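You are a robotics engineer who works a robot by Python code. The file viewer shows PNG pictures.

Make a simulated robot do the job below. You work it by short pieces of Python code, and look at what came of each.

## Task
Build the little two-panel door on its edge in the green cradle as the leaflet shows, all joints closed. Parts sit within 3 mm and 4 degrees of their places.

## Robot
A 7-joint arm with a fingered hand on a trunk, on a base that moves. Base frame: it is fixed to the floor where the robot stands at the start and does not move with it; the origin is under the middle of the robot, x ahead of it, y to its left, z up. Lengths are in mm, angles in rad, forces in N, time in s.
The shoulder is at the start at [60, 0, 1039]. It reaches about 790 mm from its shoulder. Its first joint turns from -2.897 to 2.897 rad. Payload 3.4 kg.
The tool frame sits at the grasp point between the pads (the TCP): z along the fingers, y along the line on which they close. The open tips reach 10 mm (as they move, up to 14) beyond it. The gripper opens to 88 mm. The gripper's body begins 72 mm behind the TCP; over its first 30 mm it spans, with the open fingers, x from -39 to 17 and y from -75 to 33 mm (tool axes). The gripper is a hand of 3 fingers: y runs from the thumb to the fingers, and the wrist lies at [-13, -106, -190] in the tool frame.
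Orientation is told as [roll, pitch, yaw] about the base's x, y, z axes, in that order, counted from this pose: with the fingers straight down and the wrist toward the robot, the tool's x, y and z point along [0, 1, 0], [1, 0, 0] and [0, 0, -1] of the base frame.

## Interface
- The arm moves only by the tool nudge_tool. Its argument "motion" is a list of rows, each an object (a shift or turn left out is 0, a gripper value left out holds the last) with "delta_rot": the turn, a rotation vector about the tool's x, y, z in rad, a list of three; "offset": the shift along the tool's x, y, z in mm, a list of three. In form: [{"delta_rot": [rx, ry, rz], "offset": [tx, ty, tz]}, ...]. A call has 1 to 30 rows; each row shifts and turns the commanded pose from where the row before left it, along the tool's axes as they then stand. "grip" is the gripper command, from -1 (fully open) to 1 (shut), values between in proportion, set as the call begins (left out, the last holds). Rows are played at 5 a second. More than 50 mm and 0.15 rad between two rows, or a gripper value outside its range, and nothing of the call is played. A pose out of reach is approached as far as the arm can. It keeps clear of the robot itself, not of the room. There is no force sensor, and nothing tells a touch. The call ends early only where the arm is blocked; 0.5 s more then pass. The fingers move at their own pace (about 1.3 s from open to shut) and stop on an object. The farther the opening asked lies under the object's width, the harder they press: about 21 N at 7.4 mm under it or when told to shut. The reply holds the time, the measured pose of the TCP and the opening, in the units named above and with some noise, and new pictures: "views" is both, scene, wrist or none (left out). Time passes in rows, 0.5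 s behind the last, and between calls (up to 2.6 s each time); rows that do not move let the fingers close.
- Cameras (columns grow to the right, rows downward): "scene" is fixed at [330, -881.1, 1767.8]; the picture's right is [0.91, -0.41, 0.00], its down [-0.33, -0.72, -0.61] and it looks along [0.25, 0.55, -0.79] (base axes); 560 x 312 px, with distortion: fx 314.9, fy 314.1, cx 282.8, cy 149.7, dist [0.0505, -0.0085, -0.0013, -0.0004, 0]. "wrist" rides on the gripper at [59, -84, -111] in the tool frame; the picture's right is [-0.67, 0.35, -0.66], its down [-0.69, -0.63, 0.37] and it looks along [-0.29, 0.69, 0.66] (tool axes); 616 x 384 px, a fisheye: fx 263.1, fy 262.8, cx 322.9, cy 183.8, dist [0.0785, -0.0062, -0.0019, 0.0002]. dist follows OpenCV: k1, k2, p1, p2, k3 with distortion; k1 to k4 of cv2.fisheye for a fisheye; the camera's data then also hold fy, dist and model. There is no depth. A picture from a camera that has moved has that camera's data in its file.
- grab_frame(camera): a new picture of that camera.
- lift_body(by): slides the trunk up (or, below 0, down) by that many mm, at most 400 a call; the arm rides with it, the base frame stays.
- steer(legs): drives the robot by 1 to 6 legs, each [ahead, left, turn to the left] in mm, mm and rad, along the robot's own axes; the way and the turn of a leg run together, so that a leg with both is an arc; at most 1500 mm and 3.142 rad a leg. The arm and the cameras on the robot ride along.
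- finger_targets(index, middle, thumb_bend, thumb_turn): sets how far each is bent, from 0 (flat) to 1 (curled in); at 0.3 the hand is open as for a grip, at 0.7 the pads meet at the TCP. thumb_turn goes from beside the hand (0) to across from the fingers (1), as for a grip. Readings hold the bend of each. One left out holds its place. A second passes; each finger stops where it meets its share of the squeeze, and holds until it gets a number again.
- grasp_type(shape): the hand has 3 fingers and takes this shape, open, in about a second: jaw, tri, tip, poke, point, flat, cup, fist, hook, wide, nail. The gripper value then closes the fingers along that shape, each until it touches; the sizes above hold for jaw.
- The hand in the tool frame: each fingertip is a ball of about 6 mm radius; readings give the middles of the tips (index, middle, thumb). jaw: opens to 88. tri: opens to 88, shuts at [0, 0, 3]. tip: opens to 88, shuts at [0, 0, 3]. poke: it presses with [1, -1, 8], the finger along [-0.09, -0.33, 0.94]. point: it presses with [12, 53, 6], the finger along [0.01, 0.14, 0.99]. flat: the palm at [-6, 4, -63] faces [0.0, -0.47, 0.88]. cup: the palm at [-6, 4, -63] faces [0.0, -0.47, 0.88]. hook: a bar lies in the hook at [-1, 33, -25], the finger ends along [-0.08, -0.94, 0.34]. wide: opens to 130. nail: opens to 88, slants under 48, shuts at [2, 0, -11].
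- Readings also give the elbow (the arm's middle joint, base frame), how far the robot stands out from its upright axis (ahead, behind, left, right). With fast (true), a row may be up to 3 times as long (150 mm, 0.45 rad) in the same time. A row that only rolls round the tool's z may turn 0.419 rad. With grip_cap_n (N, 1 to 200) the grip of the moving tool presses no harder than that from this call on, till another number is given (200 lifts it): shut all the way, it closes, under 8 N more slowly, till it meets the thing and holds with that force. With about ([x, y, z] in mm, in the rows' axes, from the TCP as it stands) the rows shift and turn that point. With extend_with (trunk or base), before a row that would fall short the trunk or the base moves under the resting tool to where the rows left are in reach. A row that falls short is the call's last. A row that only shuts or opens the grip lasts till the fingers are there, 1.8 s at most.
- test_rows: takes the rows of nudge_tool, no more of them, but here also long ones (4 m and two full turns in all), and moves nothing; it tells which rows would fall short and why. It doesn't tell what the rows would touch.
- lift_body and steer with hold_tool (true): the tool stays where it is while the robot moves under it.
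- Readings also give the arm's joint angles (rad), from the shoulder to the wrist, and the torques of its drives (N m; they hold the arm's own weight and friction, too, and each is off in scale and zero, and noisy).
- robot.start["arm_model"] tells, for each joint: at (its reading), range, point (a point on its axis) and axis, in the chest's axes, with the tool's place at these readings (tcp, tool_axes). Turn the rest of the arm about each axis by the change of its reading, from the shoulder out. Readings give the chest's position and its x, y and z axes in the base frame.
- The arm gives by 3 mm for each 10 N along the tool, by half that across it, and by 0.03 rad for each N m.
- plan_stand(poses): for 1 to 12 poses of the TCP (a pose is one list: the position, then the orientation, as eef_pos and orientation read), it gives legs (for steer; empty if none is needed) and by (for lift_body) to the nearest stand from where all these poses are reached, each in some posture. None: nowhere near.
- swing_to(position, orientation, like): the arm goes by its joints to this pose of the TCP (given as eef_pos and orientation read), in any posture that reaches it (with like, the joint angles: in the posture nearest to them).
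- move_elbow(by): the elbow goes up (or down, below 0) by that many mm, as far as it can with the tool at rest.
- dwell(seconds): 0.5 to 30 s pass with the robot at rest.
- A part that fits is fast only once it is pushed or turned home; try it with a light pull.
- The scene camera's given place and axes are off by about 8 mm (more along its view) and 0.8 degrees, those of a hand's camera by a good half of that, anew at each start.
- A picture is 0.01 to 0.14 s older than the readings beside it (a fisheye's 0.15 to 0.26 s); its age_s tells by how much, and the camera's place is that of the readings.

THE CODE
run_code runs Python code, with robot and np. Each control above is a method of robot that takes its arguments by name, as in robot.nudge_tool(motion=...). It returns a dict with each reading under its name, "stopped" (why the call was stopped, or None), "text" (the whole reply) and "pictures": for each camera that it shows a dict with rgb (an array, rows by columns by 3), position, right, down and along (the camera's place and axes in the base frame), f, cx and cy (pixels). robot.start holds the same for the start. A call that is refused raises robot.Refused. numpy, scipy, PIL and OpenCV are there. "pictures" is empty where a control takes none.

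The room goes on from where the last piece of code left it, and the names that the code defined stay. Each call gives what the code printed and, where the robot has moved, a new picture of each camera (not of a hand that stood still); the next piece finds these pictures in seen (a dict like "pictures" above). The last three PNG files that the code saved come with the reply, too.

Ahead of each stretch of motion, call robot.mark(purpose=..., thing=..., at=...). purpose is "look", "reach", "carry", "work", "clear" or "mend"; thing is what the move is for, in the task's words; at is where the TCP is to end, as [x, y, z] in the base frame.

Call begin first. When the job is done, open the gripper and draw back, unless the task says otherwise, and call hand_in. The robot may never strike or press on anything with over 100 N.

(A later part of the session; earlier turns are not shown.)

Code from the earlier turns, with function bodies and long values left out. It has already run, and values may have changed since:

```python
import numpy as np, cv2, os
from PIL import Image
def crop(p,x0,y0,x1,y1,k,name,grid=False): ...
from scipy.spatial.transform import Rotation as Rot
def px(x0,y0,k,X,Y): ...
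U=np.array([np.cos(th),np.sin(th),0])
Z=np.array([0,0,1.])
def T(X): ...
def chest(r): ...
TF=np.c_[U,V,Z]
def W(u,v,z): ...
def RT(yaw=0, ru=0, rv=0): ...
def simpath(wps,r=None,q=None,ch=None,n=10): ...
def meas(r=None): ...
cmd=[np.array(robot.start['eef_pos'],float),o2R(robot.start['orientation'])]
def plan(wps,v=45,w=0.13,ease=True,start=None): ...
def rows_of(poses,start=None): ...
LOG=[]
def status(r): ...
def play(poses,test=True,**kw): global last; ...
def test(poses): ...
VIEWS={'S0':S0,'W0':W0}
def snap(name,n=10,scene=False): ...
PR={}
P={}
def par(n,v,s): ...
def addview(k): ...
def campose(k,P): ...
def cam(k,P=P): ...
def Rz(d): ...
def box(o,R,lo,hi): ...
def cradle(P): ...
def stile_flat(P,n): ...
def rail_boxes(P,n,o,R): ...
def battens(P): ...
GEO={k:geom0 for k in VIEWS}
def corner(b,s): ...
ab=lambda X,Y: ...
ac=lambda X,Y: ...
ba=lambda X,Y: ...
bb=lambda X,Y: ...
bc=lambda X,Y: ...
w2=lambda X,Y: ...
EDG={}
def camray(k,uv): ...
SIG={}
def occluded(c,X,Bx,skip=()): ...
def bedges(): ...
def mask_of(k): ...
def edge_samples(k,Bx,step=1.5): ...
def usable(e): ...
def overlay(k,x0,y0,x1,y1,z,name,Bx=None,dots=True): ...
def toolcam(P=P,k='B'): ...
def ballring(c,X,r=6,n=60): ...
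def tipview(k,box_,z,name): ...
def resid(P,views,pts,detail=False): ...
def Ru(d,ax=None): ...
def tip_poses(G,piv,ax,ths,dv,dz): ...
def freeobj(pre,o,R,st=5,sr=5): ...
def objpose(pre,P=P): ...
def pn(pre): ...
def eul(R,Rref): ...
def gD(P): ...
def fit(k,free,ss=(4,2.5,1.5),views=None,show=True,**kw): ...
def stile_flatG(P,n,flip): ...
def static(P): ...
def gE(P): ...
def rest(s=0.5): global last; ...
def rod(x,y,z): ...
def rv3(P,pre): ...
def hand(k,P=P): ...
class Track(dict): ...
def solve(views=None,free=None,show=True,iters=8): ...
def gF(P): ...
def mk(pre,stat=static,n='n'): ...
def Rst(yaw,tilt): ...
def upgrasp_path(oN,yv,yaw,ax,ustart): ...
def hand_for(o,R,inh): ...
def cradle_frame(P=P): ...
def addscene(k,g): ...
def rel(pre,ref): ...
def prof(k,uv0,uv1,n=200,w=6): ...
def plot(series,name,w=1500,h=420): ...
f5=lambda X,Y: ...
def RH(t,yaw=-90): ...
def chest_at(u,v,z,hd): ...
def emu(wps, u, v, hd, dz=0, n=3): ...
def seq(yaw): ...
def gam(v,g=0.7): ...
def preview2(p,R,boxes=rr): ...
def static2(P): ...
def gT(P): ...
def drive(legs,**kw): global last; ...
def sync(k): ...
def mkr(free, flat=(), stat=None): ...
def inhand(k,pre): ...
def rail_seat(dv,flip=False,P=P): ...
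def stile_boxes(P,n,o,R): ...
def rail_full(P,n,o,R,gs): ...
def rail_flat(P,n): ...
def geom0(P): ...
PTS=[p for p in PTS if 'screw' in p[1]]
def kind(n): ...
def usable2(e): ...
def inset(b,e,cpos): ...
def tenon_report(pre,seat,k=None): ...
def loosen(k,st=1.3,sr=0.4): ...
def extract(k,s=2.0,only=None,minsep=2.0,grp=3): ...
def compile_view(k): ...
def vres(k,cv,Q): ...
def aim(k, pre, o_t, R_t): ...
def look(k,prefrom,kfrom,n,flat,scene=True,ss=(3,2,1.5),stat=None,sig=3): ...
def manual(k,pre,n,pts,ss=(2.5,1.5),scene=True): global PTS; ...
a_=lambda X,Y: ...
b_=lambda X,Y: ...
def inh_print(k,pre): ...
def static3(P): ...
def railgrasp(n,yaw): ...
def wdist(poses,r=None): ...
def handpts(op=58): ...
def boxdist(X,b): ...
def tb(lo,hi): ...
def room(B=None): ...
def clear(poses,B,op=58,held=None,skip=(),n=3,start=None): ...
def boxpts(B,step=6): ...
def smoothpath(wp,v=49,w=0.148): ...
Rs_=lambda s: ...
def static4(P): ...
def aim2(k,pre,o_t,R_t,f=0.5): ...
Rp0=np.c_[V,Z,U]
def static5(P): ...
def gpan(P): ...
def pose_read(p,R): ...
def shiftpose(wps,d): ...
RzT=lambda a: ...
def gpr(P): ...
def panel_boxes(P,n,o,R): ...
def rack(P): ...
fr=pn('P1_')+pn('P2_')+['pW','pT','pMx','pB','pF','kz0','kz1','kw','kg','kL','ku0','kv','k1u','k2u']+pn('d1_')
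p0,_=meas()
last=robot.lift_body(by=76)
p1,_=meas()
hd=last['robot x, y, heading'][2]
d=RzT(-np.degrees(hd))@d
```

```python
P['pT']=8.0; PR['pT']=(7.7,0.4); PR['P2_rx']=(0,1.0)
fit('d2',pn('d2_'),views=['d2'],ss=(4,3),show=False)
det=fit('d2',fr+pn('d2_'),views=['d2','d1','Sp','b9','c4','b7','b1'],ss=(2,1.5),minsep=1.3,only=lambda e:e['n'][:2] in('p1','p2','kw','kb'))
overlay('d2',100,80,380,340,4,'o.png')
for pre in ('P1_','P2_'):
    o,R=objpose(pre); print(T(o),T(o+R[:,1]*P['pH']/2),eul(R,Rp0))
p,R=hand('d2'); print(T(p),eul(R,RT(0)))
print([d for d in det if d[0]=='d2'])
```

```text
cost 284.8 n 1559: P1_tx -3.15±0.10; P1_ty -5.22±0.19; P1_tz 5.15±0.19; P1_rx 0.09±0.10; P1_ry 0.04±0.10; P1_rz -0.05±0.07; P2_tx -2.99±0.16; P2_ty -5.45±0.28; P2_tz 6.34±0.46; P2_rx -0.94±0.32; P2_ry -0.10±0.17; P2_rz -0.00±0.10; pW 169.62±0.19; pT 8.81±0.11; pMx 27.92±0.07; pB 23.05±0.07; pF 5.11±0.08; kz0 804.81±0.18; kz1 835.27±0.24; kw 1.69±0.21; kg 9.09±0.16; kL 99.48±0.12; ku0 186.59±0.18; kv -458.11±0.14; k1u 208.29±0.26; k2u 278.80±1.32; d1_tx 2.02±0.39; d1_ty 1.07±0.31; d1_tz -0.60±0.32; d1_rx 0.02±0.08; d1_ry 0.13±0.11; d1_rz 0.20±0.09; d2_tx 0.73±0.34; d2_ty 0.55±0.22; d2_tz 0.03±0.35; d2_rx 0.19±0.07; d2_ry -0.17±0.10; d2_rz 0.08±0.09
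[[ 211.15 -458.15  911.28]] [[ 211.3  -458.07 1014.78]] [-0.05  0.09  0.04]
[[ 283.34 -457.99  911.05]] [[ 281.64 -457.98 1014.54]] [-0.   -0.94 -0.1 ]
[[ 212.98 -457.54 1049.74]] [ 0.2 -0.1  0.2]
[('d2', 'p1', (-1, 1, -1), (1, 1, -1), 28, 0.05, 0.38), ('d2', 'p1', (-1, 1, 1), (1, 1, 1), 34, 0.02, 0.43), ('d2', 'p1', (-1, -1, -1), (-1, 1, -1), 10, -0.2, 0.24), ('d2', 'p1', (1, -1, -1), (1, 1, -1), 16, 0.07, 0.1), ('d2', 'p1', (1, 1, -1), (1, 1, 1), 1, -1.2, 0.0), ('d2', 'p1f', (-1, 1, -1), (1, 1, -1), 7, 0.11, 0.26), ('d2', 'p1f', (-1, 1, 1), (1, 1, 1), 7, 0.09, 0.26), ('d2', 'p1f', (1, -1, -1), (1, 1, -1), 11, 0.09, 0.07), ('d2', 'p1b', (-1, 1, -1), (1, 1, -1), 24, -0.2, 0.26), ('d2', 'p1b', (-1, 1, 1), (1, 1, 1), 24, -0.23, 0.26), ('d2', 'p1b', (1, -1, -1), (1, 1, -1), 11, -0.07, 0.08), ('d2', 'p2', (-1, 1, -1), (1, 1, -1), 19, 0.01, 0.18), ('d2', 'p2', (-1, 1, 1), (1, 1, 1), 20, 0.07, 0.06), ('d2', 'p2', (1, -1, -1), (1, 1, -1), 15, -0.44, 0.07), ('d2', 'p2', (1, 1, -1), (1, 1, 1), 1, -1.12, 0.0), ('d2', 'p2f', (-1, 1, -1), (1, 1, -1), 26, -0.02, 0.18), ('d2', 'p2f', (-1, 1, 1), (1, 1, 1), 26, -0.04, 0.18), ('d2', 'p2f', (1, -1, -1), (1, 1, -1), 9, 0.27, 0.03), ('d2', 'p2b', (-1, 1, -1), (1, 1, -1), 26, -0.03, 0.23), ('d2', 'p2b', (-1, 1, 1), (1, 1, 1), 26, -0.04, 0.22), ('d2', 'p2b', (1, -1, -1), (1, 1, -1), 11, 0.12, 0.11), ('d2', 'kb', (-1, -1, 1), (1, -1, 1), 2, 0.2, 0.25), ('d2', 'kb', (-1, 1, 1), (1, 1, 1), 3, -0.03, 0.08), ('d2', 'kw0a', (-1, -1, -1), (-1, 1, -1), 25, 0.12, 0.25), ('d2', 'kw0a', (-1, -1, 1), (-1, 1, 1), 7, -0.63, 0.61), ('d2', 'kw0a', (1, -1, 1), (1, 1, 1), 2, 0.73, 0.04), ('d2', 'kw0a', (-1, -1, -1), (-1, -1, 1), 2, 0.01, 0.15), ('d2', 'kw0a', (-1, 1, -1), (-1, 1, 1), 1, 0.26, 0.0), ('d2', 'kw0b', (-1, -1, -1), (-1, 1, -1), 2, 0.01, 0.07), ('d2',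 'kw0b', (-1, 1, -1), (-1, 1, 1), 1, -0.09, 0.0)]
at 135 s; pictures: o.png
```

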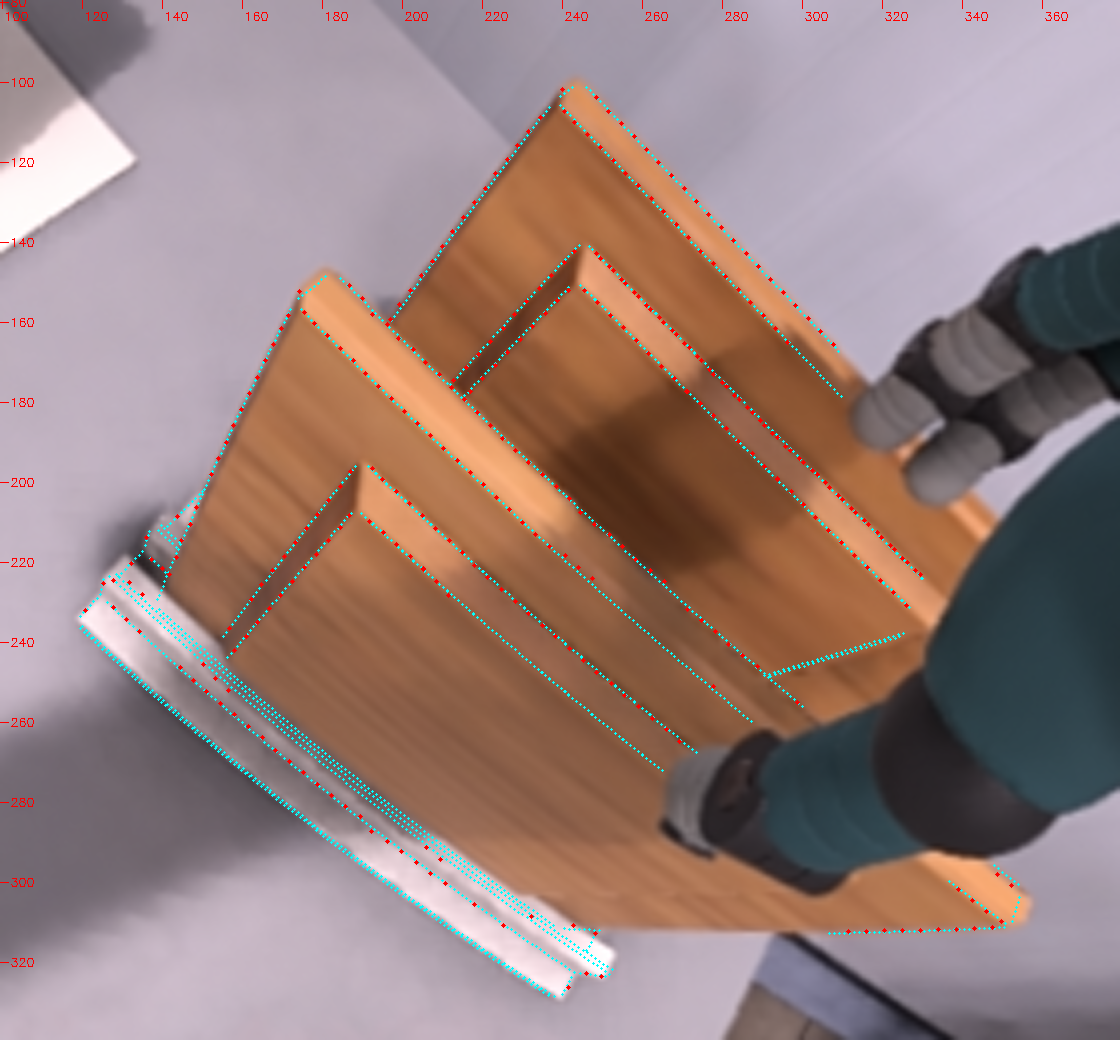

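```python
p,R=hand('d2'); cmd[0]=cmd[0]+0.7*(p-cmd[0]); cmd[1]=R.copy()
g=(W(211.6,-457.1,1003.8),RT(0))
robot.mark(purpose='reach',thing='panel',at=[float(x) for x in g[0]])
play(plan([g],v=16),grip=0.25)
play([(cmd[0].copy(),cmd[1].copy())],grip=1); rest()
snap('d3',scene=True); addview('d3'); loosen('d3',1.5,0.4)
for a in 'xyz':
    for b in 'tr': P['d3_'+b+a]=P['d2_'+b+a]
freeobj('d3p_',*objpose('P1_'),1.5,1.0)
def gp2(P): return {**panel_boxes(P,'p2',*objpose('P2_',P)),**rack(P)}
def mkp(n,pre,stat): return lambda P:{**stat(P),**panel_boxes(P,n,*objpose(pre,P))}
GEO['d3']=mkp('p1','d3p_',gp2)
fit('d3',pn('d3_')+pn('d3p_'),views=['d3'],ss=(3,2,1.5),minsep=1.3)
overlay('d3',100,40,420,340,3.5,'o.png')
p,R=hand('d3'); o,Rr=objpose('d3p_'); print(T(p),T(o),eul(Rr,Rp0)); print('tips in panel',((p+np.array(last['fingertips'])@R.T-o)@Rr).round(1).tolist())
```

```text
t 136.6 stopped None tcp(T) [ 209.83 -456.44 1003.9 ] err(T) [-1.77  0.66  0.1 ] rot err deg [-0.06  0.11  0.09] width 33.4 bend [0.55, 0.55, 0.54, 1.0]
  q [0.187, 0.639, 0.063, 1.401, 0.421, 0.546, -0.724] tq [0.04, -10.72, 0.14, -5.04, 0.24, -0.37, -0.11] elbow [-167. -357. 1302.] chest [221.4, -488.8, 1115.9] tips [[4.8, 21.7, 3.5], [-8.5, 22.6, 3.1], [-0.2, -22.8, 1.7]]
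t 138.7 stopped None tcp(T) [ 209.99 -456.59 1003.7 ] err(T) [-1.61  0.51 -0.1 ] rot err deg [-0.06  0.11  0.09] width 2.9 bend [0.7, 0.7, 0.65, 1.0]
  q [0.188, 0.639, 0.065, 1.401, 0.421, 0.546, -0.726] tq [-0.05, -11.47, 0.14, -5.37, 0.31, -0.34, -0.04] elbow [-167. -357. 1302.] chest [221.5, -488.8, 1115.8] tips [[5.0, 5.1, 2.7], [-9.1, 5.4, 3.3], [0.9, -11.0, 2.2]]
t 139.2 stopped None tcp(T) [ 210.02 -456.49 1003.7 ] err(T) [-1.58  0.61 -0.1 ] rot err deg [-0.06  0.11  0.09] width 2.9 bend [0.7, 0.7, 0.65, 1.0]
  q [0.188, 0.639, 0.065, 1.401, 0.422, 0.545, -0.726] tq [-0.26, -11.49, 0.08, -5.38, 0.28, -0.24, -0.05] elbow [-167. -357. 1302.] chest [221.5, -488.8, 1115.8] tips [[4.0, 5.1, 2.7], [-9.1, 5.4, 3.3], [0.9, -11.0, 2.2]]
cost 67.7 n 346: d3_tx 2.81±0.42; d3_ty 1.22±0.21; d3_tz -1.41±0.19; d3_rx 0.07±0.08; d3_ry 0.02±0.13; d3_rz -0.15±0.14; d3p_tx 0.33±0.14; d3p_ty 2.72±0.32; d3p_tz 0.43±0.28; d3p_rx -1.20±0.15; d3p_ry -0.36±0.17; d3p_rz -0.08±0.10
[[ 212.39 -456.49 1001.52]] [[ 211.58 -457.82  914.  ]] [-0.13 -1.11 -0.32]
tips in panel [[5.2, 84.7, 7.5], [-7.9, 84.1, 7.9], [2.0, 85.5, -8.6]]
at 139 s; pictures: scene, wrist, o.png
```

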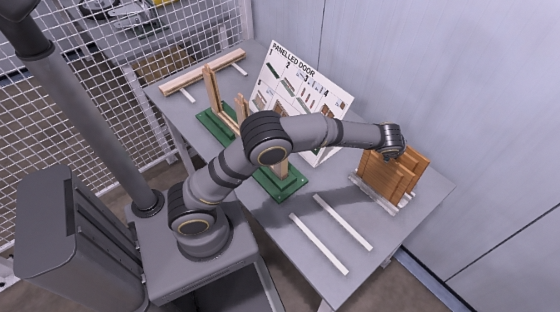

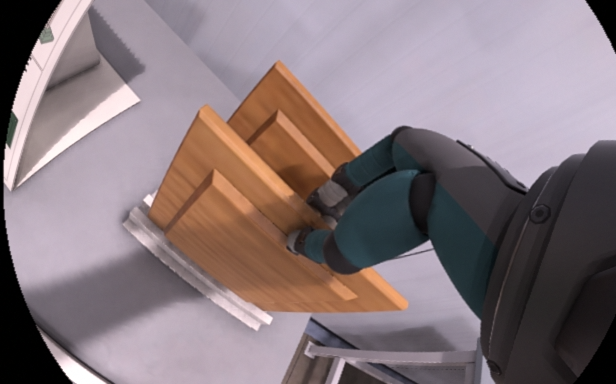

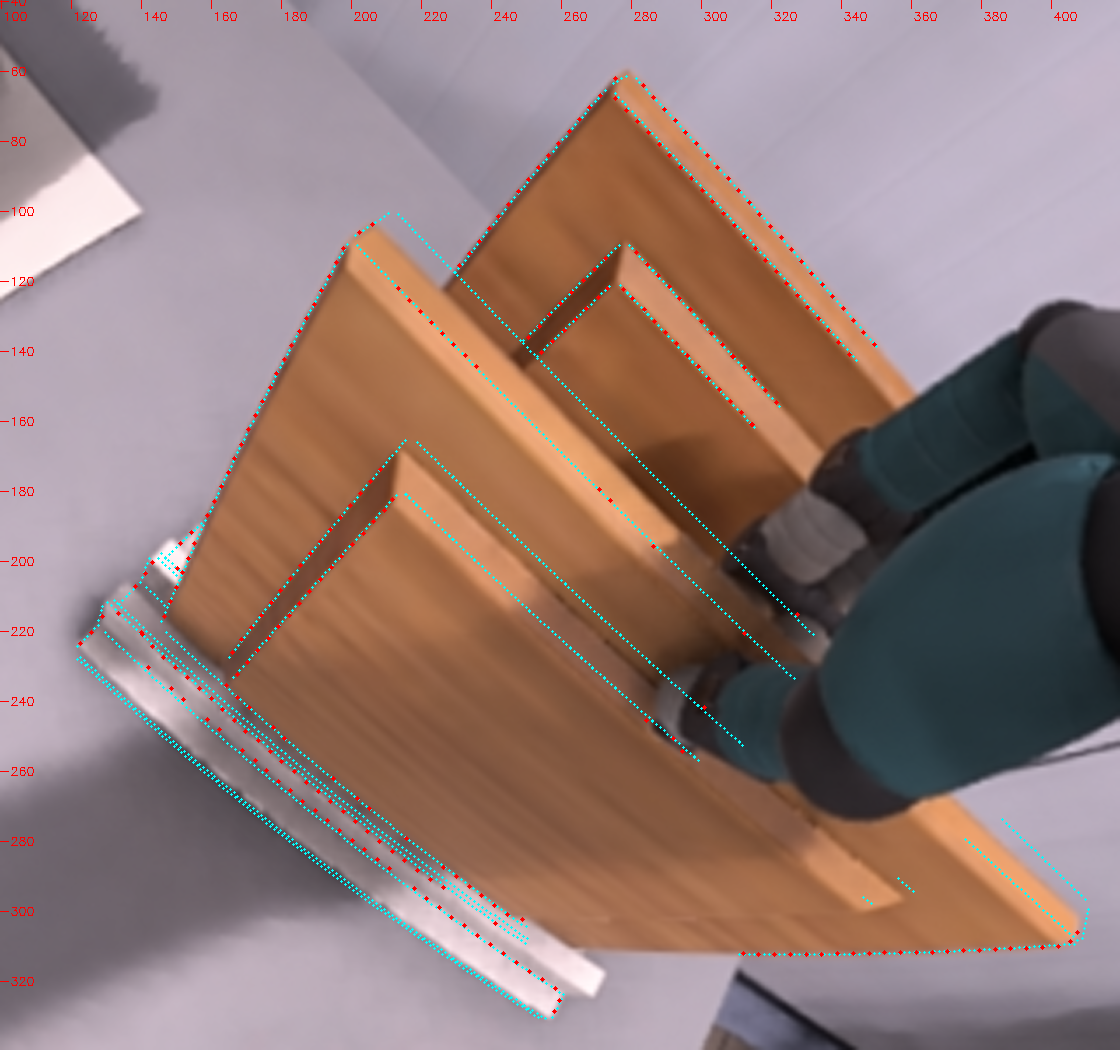

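```python
for a in 'xyz':
    for b in 'tr': P['d3_'+b+a]=P['d2_'+b+a]; P['d3p_'+b+a]=0
P['d3p_rx']=-1.2; P['d3p_tz']=-2.1; PR['d3p_ty']=(0,0.5); PR['d3p_rz']=(0,0.3)
fit('d3',pn('d3_')+pn('d3p_'),views=['d3'],ss=(3,2,1.5),minsep=1.3)
overlay('d3',100,40,420,340,3.5,'o.png')
p,R=hand('d3'); o,Rr=objpose('d3p_'); print(T(p),T(o),eul(Rr,Rp0)); print('tips in panel',((p+np.array(last['fingertips'])@R.T-o)@Rr).round(1).tolist())
print(inhand('d3','d3p_'))
```

```text
cost 68.2 n 478: d3_tx 2.39±0.42; d3_ty 1.14±0.22; d3_tz -1.18±0.18; d3_rx 0.08±0.08; d3_ry -0.08±0.14; d3_rz -0.19±0.14; d3p_tx 0.38±0.14; d3p_ty -1.12±0.25; d3p_tz 0.44±0.25; d3p_rx -1.73±0.15; d3p_ry -0.31±0.16; d3p_rz 0.04±0.10
[[ 211.96 -456.44 1001.74]] [[ 211.58 -457.77  910.16]] [-0.01 -1.64 -0.26]
tips in panel [[5.3, 88.7, 8.0], [-7.8, 88.1, 8.3], [2.2, 89.6, -8.1]]
(array([-1.41, -0.44, 91.58]), array([[ 1.  ,  0.  , -0.  ],
       [ 0.  , -0.03,  1.  ],
       [ 0.  , -1.  , -0.03]]))
at 139 s; pictures: o.png
```

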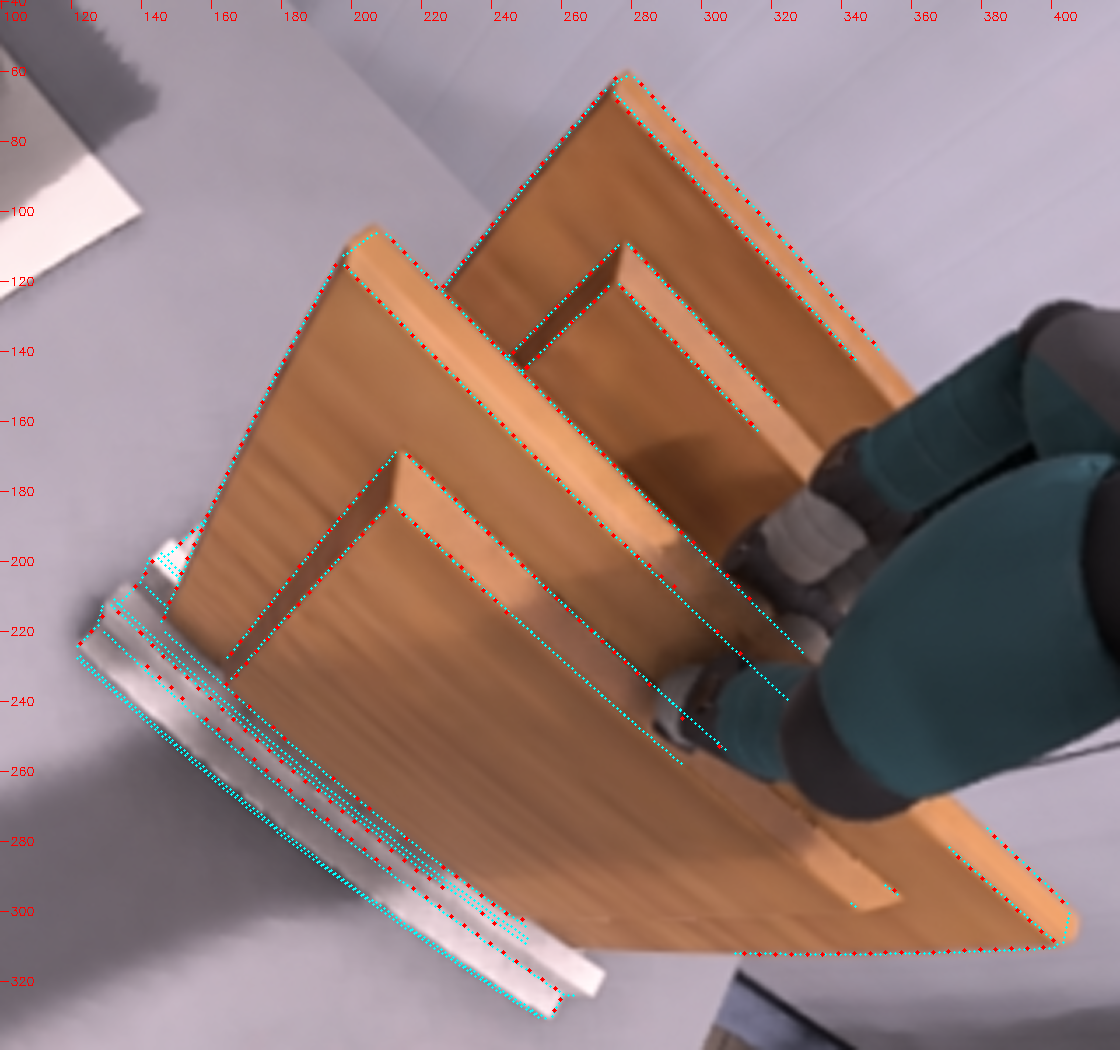

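```python
def panel_seat(dv):
    o,R=objpose('Bs_'); return o+R[:,1]*(P['sW']/2+P['rL']/2)+R[:,0]*dv,R.copy()
pso,psR=panel_seat(98.75+0.7); print(T(pso),eul(psR,Rp0))
IP=inhand('d3','d3p_'); Inom=(np.array([-1.4,-3.0,91.6]),np.array([[1.,0,0],[0,0,1],[0,-1,0]]))
heldP=boxpts({'a':panel_boxes(P,'p1',*Inom)['p1']},8)
zb=1075.3+12
hov=hand_for(pso+Z*(zb+P['pH']/2-pso[2]),psR,Inom); print(T(hov[0]))
Bn=room(static5(P)); Bn.update(gp2(P))
wpC=[(cmd[0]+Z*42+U*0.5,cmd[1]),(W(170,-440,1170),RT(0)),(W(70,-350,1290),RT(0)),(W(10,-180,1303),RT(0)),(W(0,10,1298),hov[1]),hov]
pathC=smoothpath(wpC,v=40); print(wdist(pathC)); clear(pathC,Bn,op=5,held=heldP); test(pathC)
_=simpath(pathC[2::3],n=3)
```

```text
[[ -3.06  91.23 954.71]] [-0.   -0.01 -0.09]
[[  -0.08   92.63 1282.4 ]]
23 max step 38.2 0.0
[485. 492. 497. 497. 496. 495. 493. 490. 486. 479. 466. 457. 451. 449. 451. 458. 468. 480. 496. 513. 531. 545. 552.]
4 o:kw0b | 4 o:kw0b | 32 o:kw0a | 69 o:kw0a | 84 o:p2f | 100 o:p2f | 120 o:p2f | 136 o:leaflet | 111 o:r2 | 86 o:r2 | 60 o:r2tA | 43 o:r2eA | 36 o:r2eA | 33 o:r2eA | 33 o:r2eA | 32 o:r2eA | 32 o:r2eA | 31 o:r3eA | 29 o:r3eA | 28 o:r3eA | 23 o:r3eA | 16 o:r3eA | 13 o:r1eB
23 rows: every row is in reach
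fingertips at the last pose, as now bent (base frame): [[500.0, -35.0, 1279.0], [503.0, -48.0, 1280.0], [486.0, -44.0, 1281.0]]
q [ 0.15  0.53  0.01  1.3   0.36  0.74 -0.62] err 0.0 elbow [-183. -343. 1324.] wrist [ 100. -467. 1277.]
q [ 0.12  0.29 -0.02  1.32  0.31  0.96 -0.52] err 0.0 elbow [-231. -319. 1356.] wrist [  53. -447. 1379.]
q [ 0.07  0.03 -0.01  1.38  0.23  1.13 -0.39] err 0.0 elbow [-291. -291. 1375.] wrist [  -9. -396. 1460.]
q [-0.02 -0.24  0.12  1.56  0.11  1.18 -0.14] err 0.0 elbow [-356. -266. 1377.] wrist [ -66. -303. 1488.]
q [-0.08 -0.32  0.38  1.58 -0.    1.22  0.2 ] err 0.0 elbow [-378. -254. 1373.] wrist [ -96. -193. 1493.]
q [-0.1  -0.15  0.78  1.41 -0.27  1.3   0.62] err 0.1 elbow [-339. -251. 1377.] wrist [-104.  -79. 1491.]
q [-0.53  0.38  1.07  1.03 -0.94  1.61  1.06] err 0.0 elbow [-228. -221. 1352.] wrist [-106.   36. 1483.]
at 139 s; pictures: scene, wrist
```

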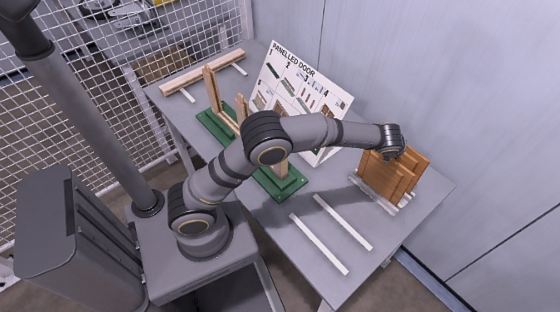

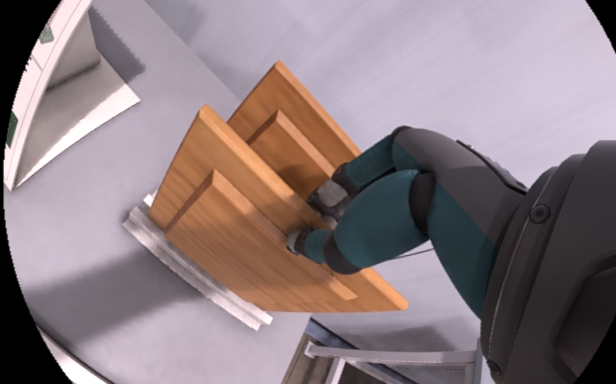

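```python
hov=(hov[0]+Z*3,hov[1])
wpC=[(cmd[0]+Z*55+U*0.5,cmd[1]),(W(175,-440,1175),RT(0)),(W(75,-350,1290),RT(0)),(W(10,-180,1305),RT(0)),(W(0,10,1300),hov[1]),hov]
pathC=smoothpath(wpC,v=34)
r=robot.test_rows(motion=rows_of(pathC)); print(r['text'])
if 'every row' in r['text'] and len(pathC)<=30:
    robot.mark(purpose='carry',thing='panel',at=[float(x) for x in hov[0]])
    play(pathC); rest(1.0)
    snap('d4',scene=True); addview('d4'); loosen('d4',2,0.4)
    p,R=hand('d4'); freeobj('d4p_',p+R@Inom[0],R@Inom[1],5,3); GEO['d4']=mkp('p1','d4p_',static5)
    overlay('d4',60,40,460,384,3,'o.png',dots=False)
```

```text
26 max step 33.6 0.0
every row is in reach
fingertips at the last pose, as now bent (base frame): [[500.0, -35.0, 1282.0], [503.0, -48.0, 1282.0], [485.0, -44.0, 1283.0]]
t 145.5 stopped None tcp(T) [   0.04   95.63 1286.3 ] err(T) [0.13 3.   0.9 ] rot err deg [-0.17  0.01  0.  ] width 3.0 bend [0.7, 0.71, 0.65, 1.0]
  q [-0.873, 0.555, 0.892, 0.744, -1.068, 1.698, 1.04] tq [0.25, -11.31, 1.45, -4.72, -0.58, -0.5, -0.06] elbow [-218. -169. 1325.] chest [221.6, -488.8, 1115.5] tips [[4.0, 5.1, 2.7], [-7.4, 4.2, 3.2], [1.5, -10.7, 1.8]]
t 146.5 stopped None tcp(T) [   0.14   95.6  1286.2 ] err(T) [0.22 2.97 0.8 ] rot err deg [-0.17  0.01  0.  ] width 3.0 bend [0.7, 0.71, 0.65, 1.0]
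  q [-0.873, 0.555, 0.892, 0.744, -1.068, 1.698, 1.04] tq [-0.18, -10.91, 1.34, -5.02, -0.68, -0.46, -0.04] elbow [-218. -169. 1325.] chest [221.6, -488.7, 1115.5] tips [[4.0, 5.1, 2.7], [-7.4, 4.2, 3.2], [1.5, -10.7, 1.8]]
at 146 s; pictures: scene, wrist, o.png
```

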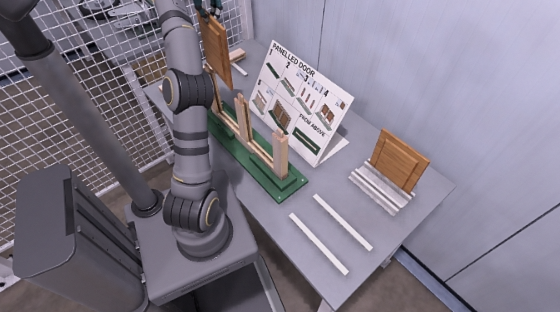

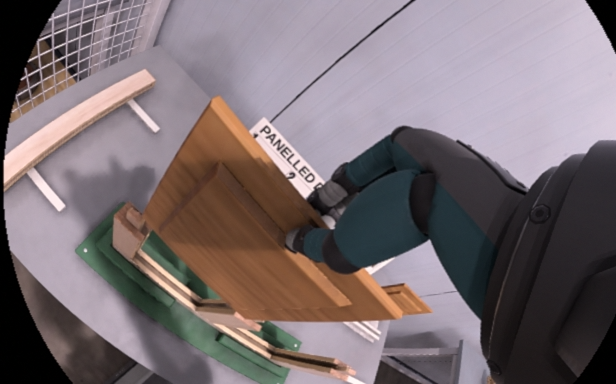

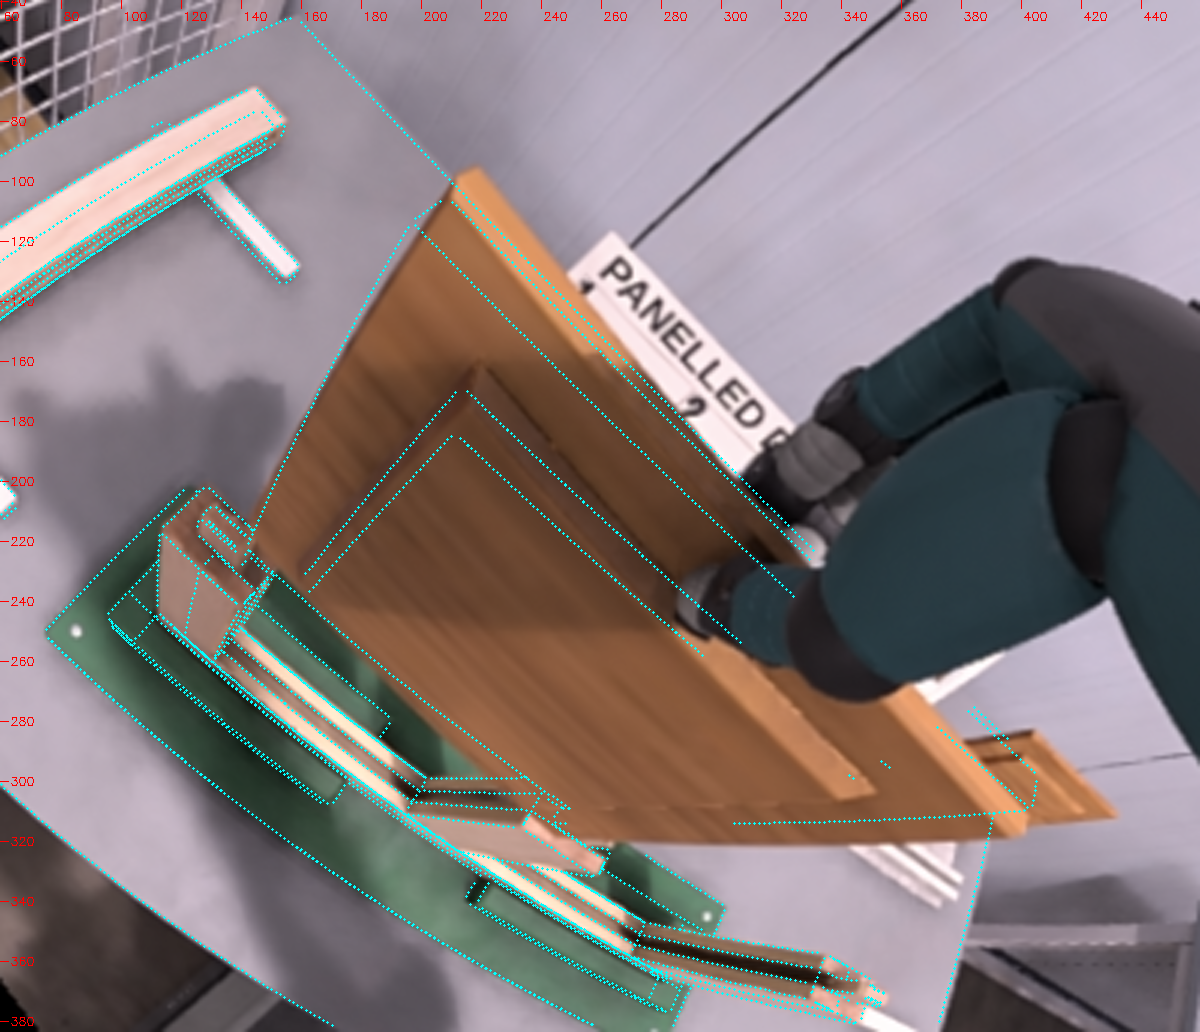

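```python
k='d4'; EDG[k]=[]
extract(k,s=3,only=lambda e:e['n'][:2]!='p1')
pts=[((1,1,-1),px(60,40,3,453,188)),((-1,1,-1),px(60,40,3,1005,838)),((-1,-1,-1),px(60,40,3,505,835))]
for m in pn('d4p_'): PR[m]=(0,10)
keep=PTS; PTS=keep+[(k,'p1',s,uv,1.0) for s,uv in pts]+[(k,'p1b',(1,1,-1),px(60,40,3,481,366),1.0),(k,'p1b',(-1,1,-1),px(60,40,3,875,793),1.0)]
solve([k],pn(k+'_')+pn('d4p_'),show='all'); PTS=keep
fit(k,pn(k+'_')+pn('d4p_'),views=[k],ss=(3,2,1.5),minsep=1.3)
overlay('d4',90,80,420,384,3.6,'o.png')
def panel_report(pre,seat,k):
    o,R=objpose(pre); so,sR=seat; p,Rh=hand(k)
    cs=[o+R@[sx*P['pW']/2,-P['pH']/2,0] for sx in (1,-1)]; ts=o+R@[0,P['pH']/2,0]
    f=lambda X,sx:np.r_[(X-so)@sR[:,2],(X-so)@sR[:,0]-sx*P['pW']/2,X[2]].round(1)
    print('bottom L (du,dv,z)',f(cs[0],1),'bottom R',f(cs[1],-1),'top mid',f(ts,0),'rot',eul(R,sR),'sig',[round(float(SIG[n]),2) for n in pn(pre)])
    print('  tips in panel',((p+np.array(VIEWS[k]['r']['fingertips'])@Rh.T-o)@R).round(1).tolist(),'hand-cmd',(p-cmd[0])@TF,eul(Rh,cmd[1]))
    I_=inhand(k,pre); print('  in hand',I_[0],np.degrees(Rot.from_matrix(I_[1]@Inom[1].T).as_rotvec()))
panel_report('d4p_',(pso,psR),'d4')
```

```text
cost 207.3 n 529: d4_tx -0.61±0.31; d4_ty -0.79±0.28; d4_tz -1.72±0.25; d4_rx 0.02±0.04; d4_ry -0.11±0.04; d4_rz 0.12±0.02; d4p_tx 9.58±0.72; d4p_ty 2.59±1.08; d4p_tz -11.95±1.05; d4p_rx 4.69±0.44; d4p_ry -1.19±0.60; d4p_rz 7.11±0.50
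cost 168.5 n 742: d4_tx -0.65±0.31; d4_ty -0.87±0.29; d4_tz -1.49±0.24; d4_rx 0.05±0.03; d4_ry -0.10±0.04; d4_rz 0.12±0.02; d4p_tx 9.11±0.27; d4p_ty 2.88±0.33; d4p_tz -9.58±0.27; d4p_rx 4.28±0.09; d4p_ry -2.90±0.10; d4p_rz 6.24±0.09
bottom L (du,dv,z) [ -12.3   21.9 1103.8] bottom R [ -21.4   23.  1086.2] top mid [  -2.     0.2 1300.3] rot [ 6.08  4.27 -2.85] sig [0.27, 0.33, 0.27, 0.09, 0.1, 0.09]
  tips in panel [[5.6, 85.5, 10.4], [-5.8, 86.2, 10.1], [2.3, 85.5, -5.3]] hand-cmd [-0.81  1.85 -0.52] [-0.15 -0.12  0.17]
  in hand [  8.36 -11.87  87.21] [4.39 6.23 3.03]
at 146 s; pictures: o.png
```

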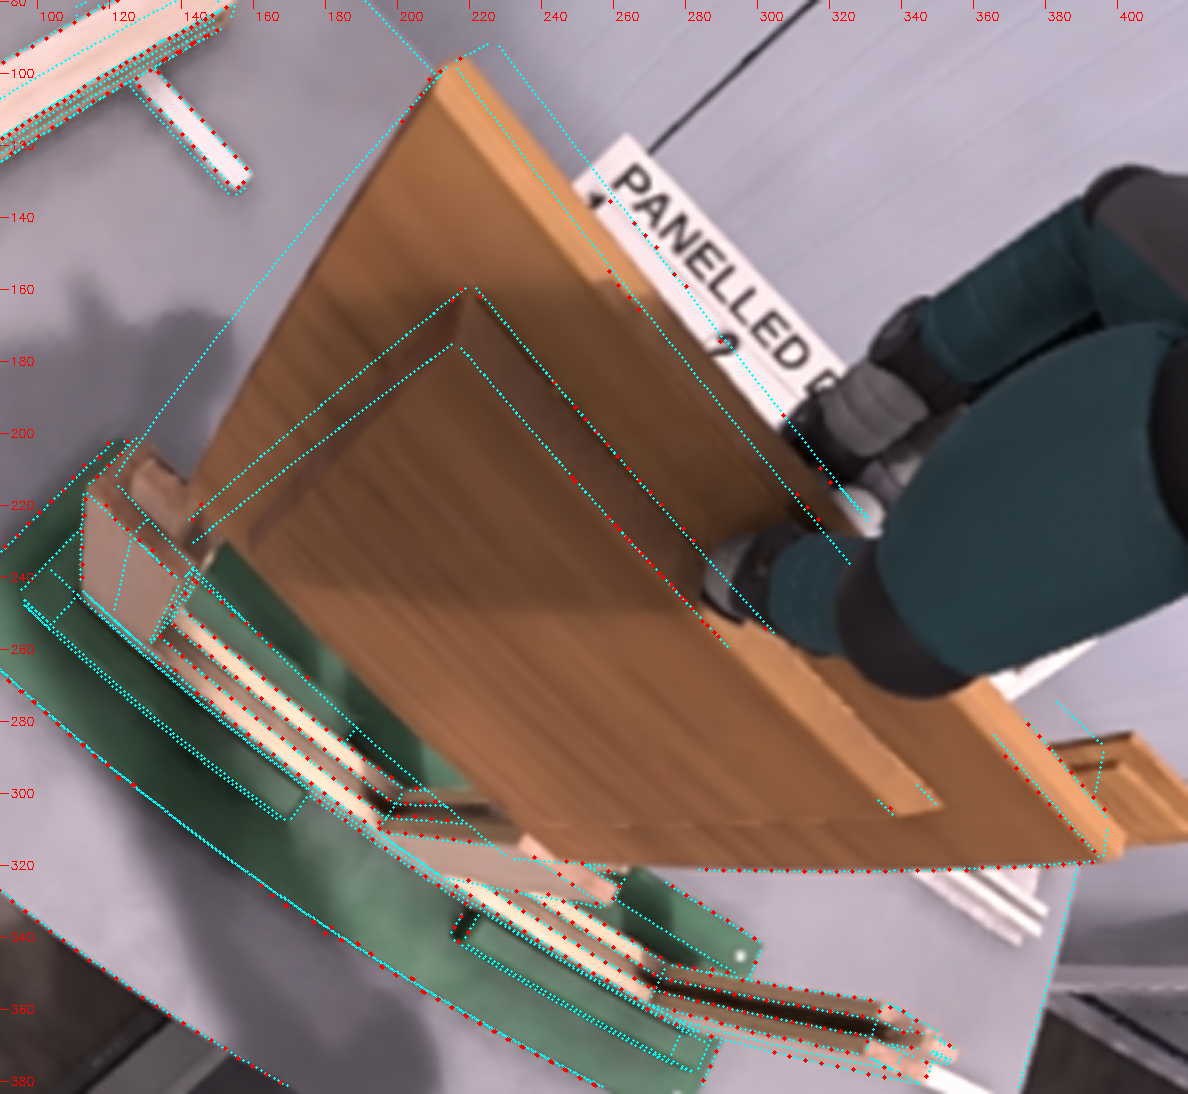

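```python
im=VIEWS['d4']['rgb']; g=255*(np.clip(im,0,255)/255)**0.7
crop(g,100,185,290,345,6,'a.png',10)
g=255*(np.clip(VIEWS['Sd4']['rgb'],0,255)/255)**0.8
crop(g,180,0,270,130,8,'b.png',10)
```

```text
at 146 s; pictures: a.png, b.png
```

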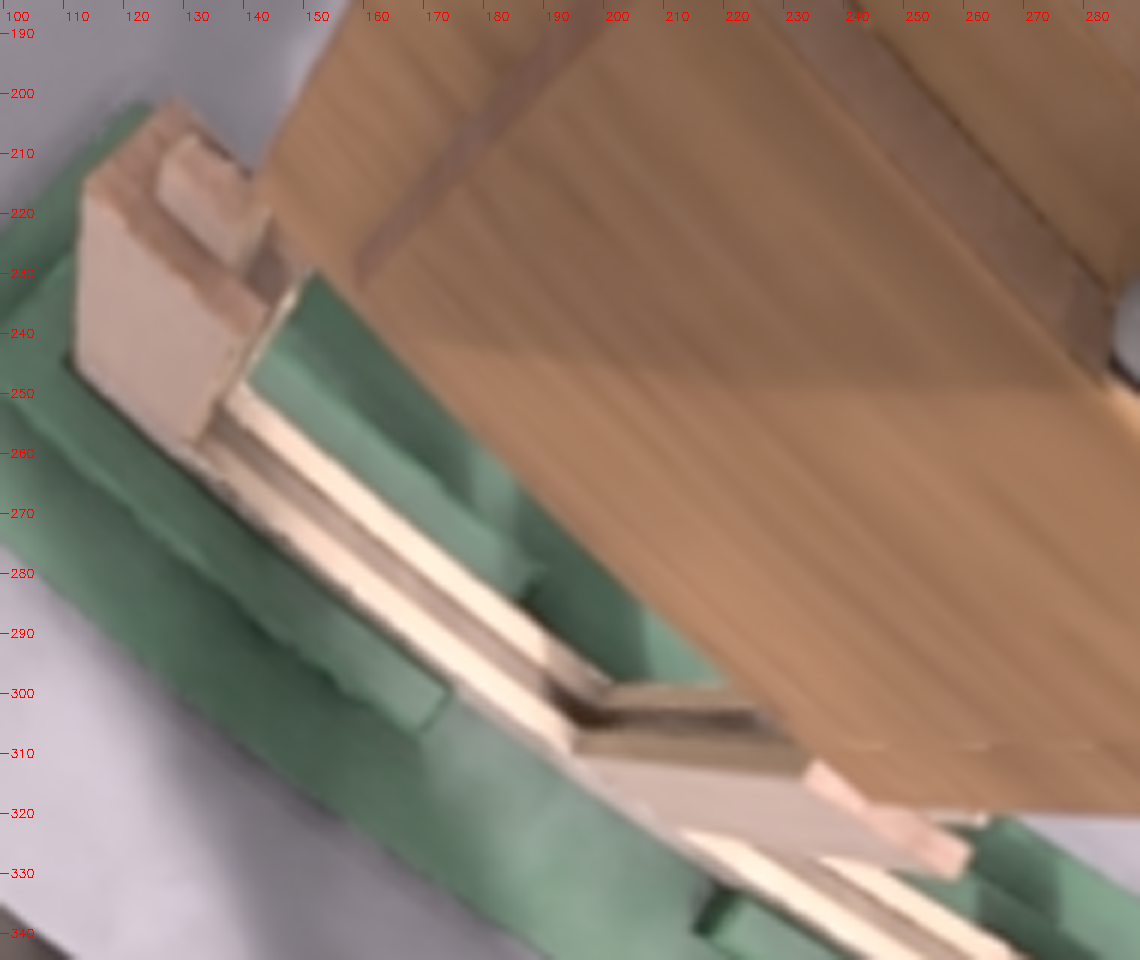

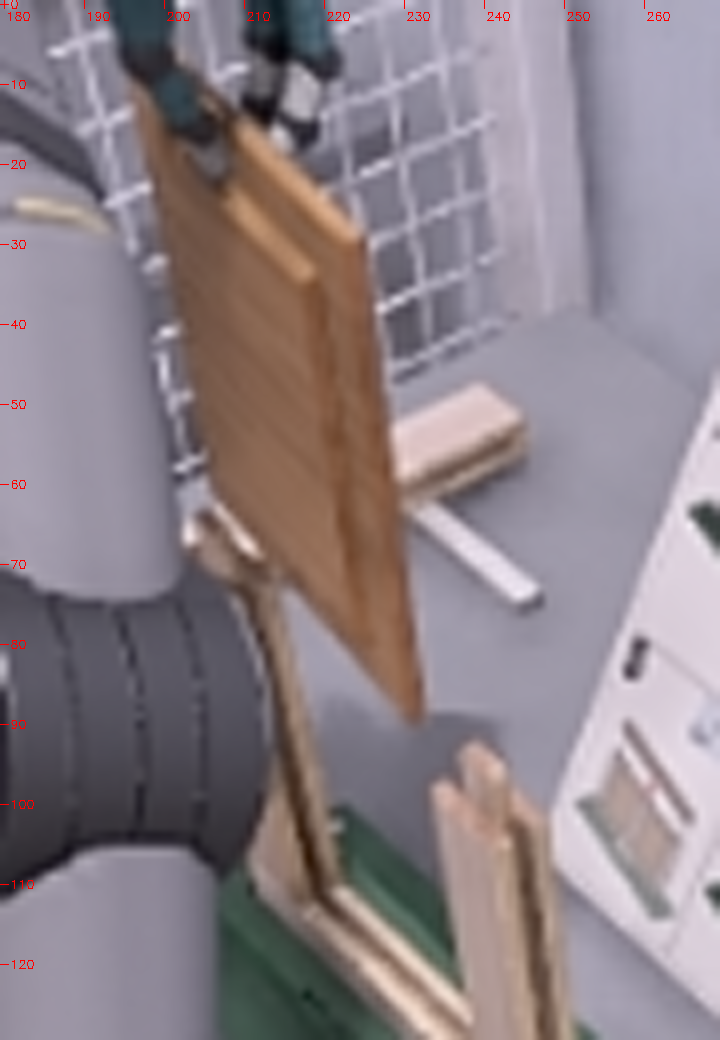

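```python
k='d4'
for m in pn('d4p_'): P[m]=0
addscene('Sd4',GEO['d4'])
extract(k,s=2,only=lambda e:e['n'][:2]!='p1'); EDG['Sd4']=[]
pp=[(k,'p1',(1,1,-1),px(60,40,3,453,188),1.0),(k,'p1',(-1,1,-1),px(60,40,3,1005,838),1.5),(k,'p1',(-1,-1,-1),np.array([242.,318]),1.5),(k,'p1',(1,-1,-1),np.array([142.,215]),1.0),
    (k,'p1b',(1,1,-1),px(60,40,3,481,366),1.0),(k,'p1b',(-1,1,-1),px(60,40,3,875,793),1.0),('Sd4','p1',(-1,-1,-1),np.array([230.7,90.]),0.7),('Sd4','p1',(-1,1,-1),np.array([222.7,30.3]),0.7)]
keep=PTS; PTS=keep+pp; solve([k,'Sd4'],pn(k+'_')+pn('d4p_'),show='all'); PTS=keep
det=fit(k,pn(k+'_')+pn('d4p_'),views=[k,'Sd4'],ss=(2.5,2,1.5),minsep=1.3)
overlay('d4',90,80,420,384,3.6,'o.png'); overlay('Sd4',180,0,300,180,6,'b.png')
panel_report('d4p_',(pso,psR),'d4')
print([d for d in det if d[1][:2]=='p1'])
```

```text
cost 127.5 n 522: d4_tx -0.91±0.30; d4_ty -0.76±0.27; d4_tz -1.67±0.24; d4_rx 0.01±0.03; d4_ry -0.14±0.04; d4_rz 0.13±0.02; d4p_tx 2.43±0.52; d4p_ty -2.43±0.80; d4p_tz -2.39±0.64; d4p_rx 1.10±0.34; d4p_ry -5.90±0.42; d4p_rz 1.40±0.35
cost 245.5 n 1122: d4_tx -1.29±0.18; d4_ty -0.58±0.24; d4_tz -1.15±0.21; d4_rx 0.01±0.03; d4_ry -0.18±0.03; d4_rz 0.12±0.02; d4p_tx 2.79±0.21; d4p_ty -2.39±0.29; d4p_tz -2.87±0.17; d4p_rx 1.35±0.07; d4p_ry -5.63±0.09; d4p_rz 1.05±0.09
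bottom L (du,dv,z) [   3.2    6.3 1090.1] bottom R [ -13.3    7.1 1087.7] top mid [  -0.4    3.3 1295.8] rot [ 0.88  1.33 -5.57] sig [0.21, 0.29, 0.17, 0.07, 0.09, 0.09]
  tips in panel [[4.9, 90.3, 7.1], [-6.5, 90.0, 7.3], [0.8, 90.8, -8.4]] hand-cmd [-1.34  2.3  -0.18] [-0.21 -0.18  0.17]
  in hand [ 1.67 -4.74 92.83] [1.52 1.09 5.75]
[('d4', 'p1', (-1, -1, -1), (1, -1, -1), 27, 0.02, 0.14), ('d4', 'p1', (-1, 1, -1), (1, 1, -1), 30, -0.28, 0.23), ('d4', 'p1', (-1, 1, 1), (1, 1, 1), 40, -0.05, 0.24), ('d4', 'p1', (-1, -1, -1), (-1, 1, -1), 26, -0.12, 0.17), ('d4', 'p1', (1, -1, -1), (1, 1, -1), 29, 0.0, 0.08), ('d4', 'p1', (1, 1, -1), (1, 1, 1), 1, 0.64, 0.0), ('d4', 'p1f', (-1, 1, -1), (1, 1, -1), 13, 0.11, 0.21), ('d4', 'p1f', (-1, 1, 1), (1, 1, 1), 13, 0.08, 0.21), ('d4', 'p1b', (-1, 1, -1), (1, 1, -1), 19, 0.88, 0.84), ('d4', 'p1b', (-1, 1, 1), (1, 1, 1), 20, 1.08, 0.85), ('d4', 'p1b', (1, -1, -1), (1, 1, -1), 2, 0.05, 0.1), ('Sd4', 'p1', (-1, -1, -1), (1, -1, -1), 2, 0.0, 0.04), ('Sd4', 'p1', (-1, 1, -1), (1, 1, -1), 2, 0.21, 0.07), ('Sd4', 'p1', (-1, 1, 1), (1, 1, 1), 1, 0.07, 0.0), ('Sd4', 'p1', (-1, -1, 1), (-1, 1, 1), 13, -0.46, 0.14), ('Sd4', 'p1f', (-1, 1, -1), (1, 1, -1), 3, -0.02, 0.06), ('Sd4', 'p1f', (-1, 1, 1), (1, 1, 1), 3, -0.03, 0.06), ('Sd4', 'p1f', (-1, -1, -1), (-1, 1, -1), 8, -0.33, 0.11), ('Sd4', 'p1f', (-1, -1, 1), (-1, 1, 1), 8, -0.33, 0.11), ('Sd4', 'p1b', (-1, 1, -1), (1, 1, -1), 3, 0.19, 0.01), ('Sd4', 'p1b', (-1, 1, 1), (1, 1, 1), 3, 0.19, 0.01), ('Sd4', 'p1b', (-1, -1, -1), (-1, 1, -1), 10, 0.12, 0.25), ('Sd4', 'p1b', (-1, -1, 1), (-1, 1, 1), 10, 0.12, 0.25)]
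at 146 s; pictures: o.png, b.png
```

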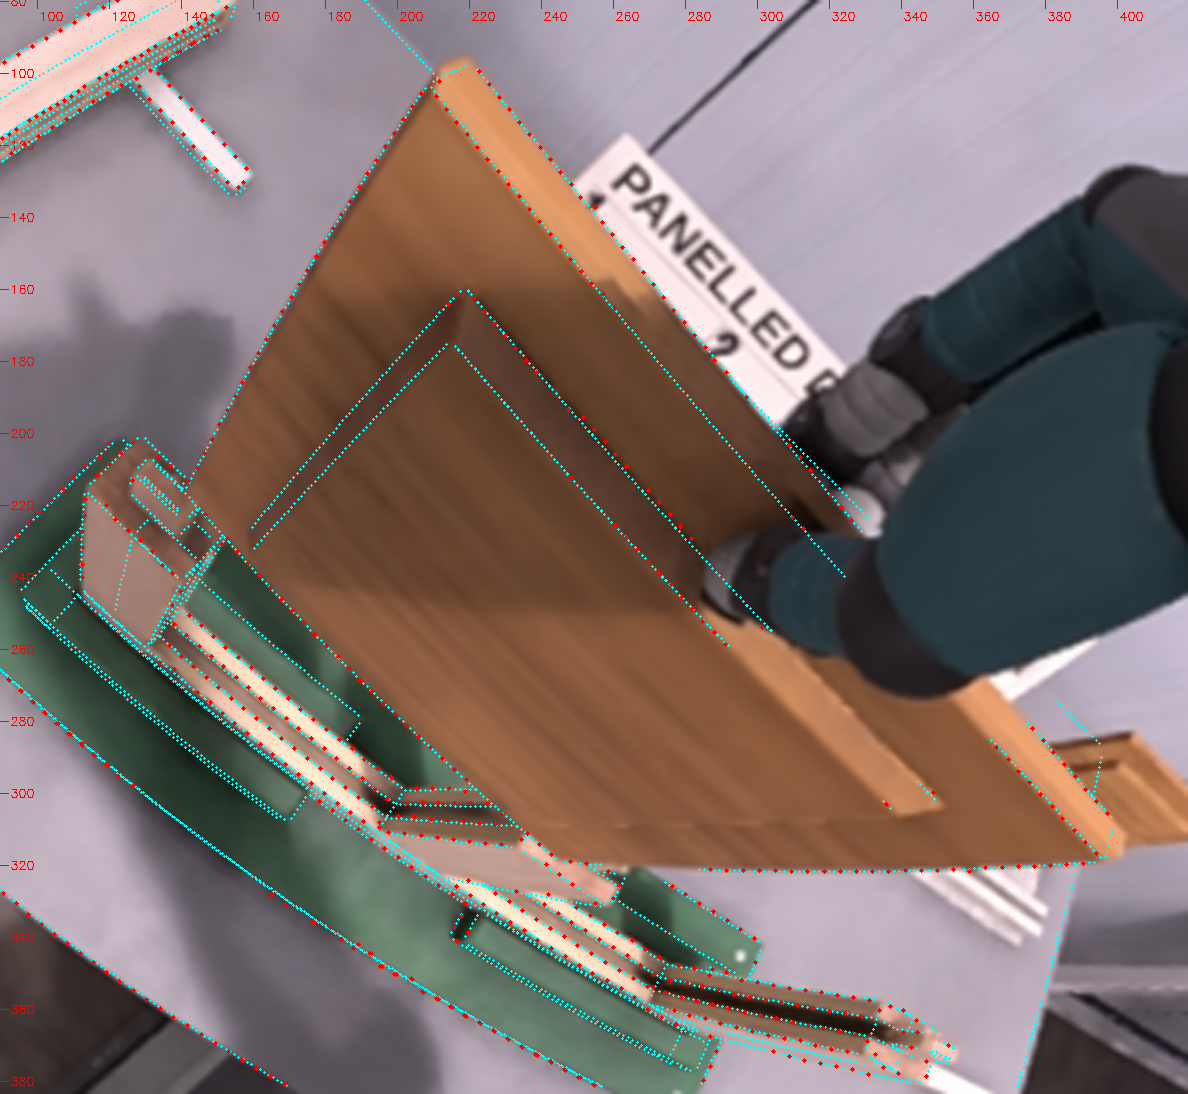

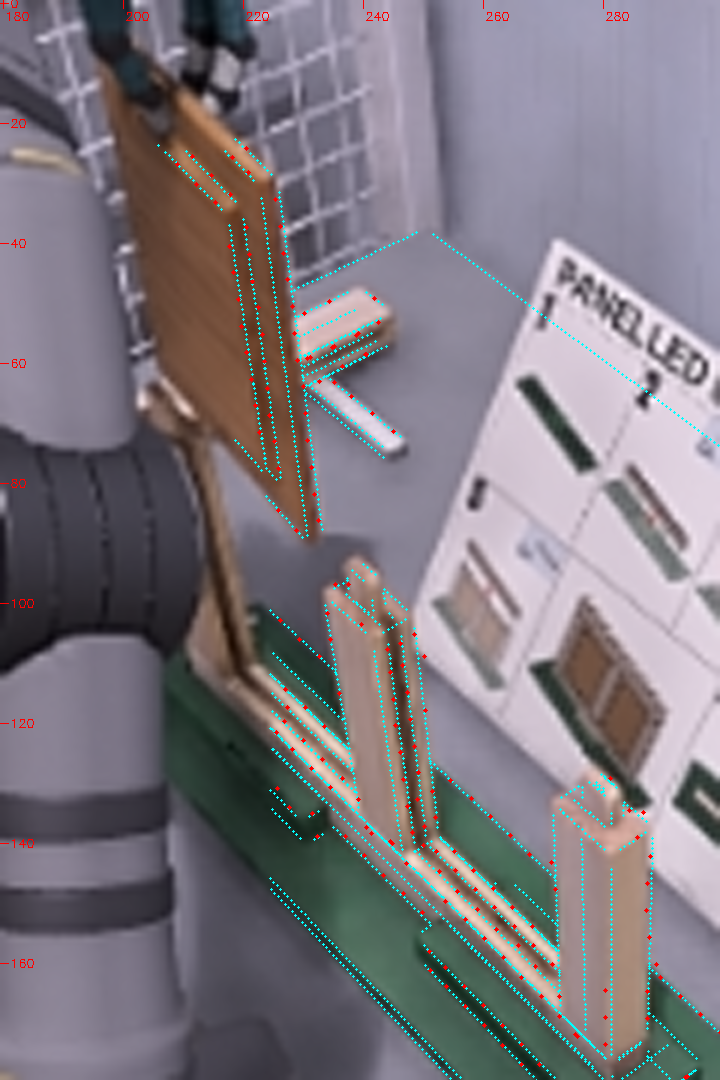

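```python
a=crop(VIEWS['d3'],185,95,235,145,12,'a.png',10); b=crop(VIEWS['d4'],195,88,245,138,12,'a.png',10)
c=crop(VIEWS['d3'],365,272,415,322,12,'a.png',10); d=crop(VIEWS['d4'],360,280,410,330,12,'a.png',10)
Image.fromarray(np.vstack([np.hstack([a,b]),np.hstack([c,d])])).save('a.png')
print({n:round(P[n],2) for n in ['bev','cre','creg','tbev','gw','tt','tw']})
```

```text
{'bev': 0.74, 'cre': 0.94, 'creg': -0.11, 'tbev': 0.62, 'gw': 8.87, 'tt': 7.63, 'tw': 22.46}
at 146 s; pictures: a.png
```

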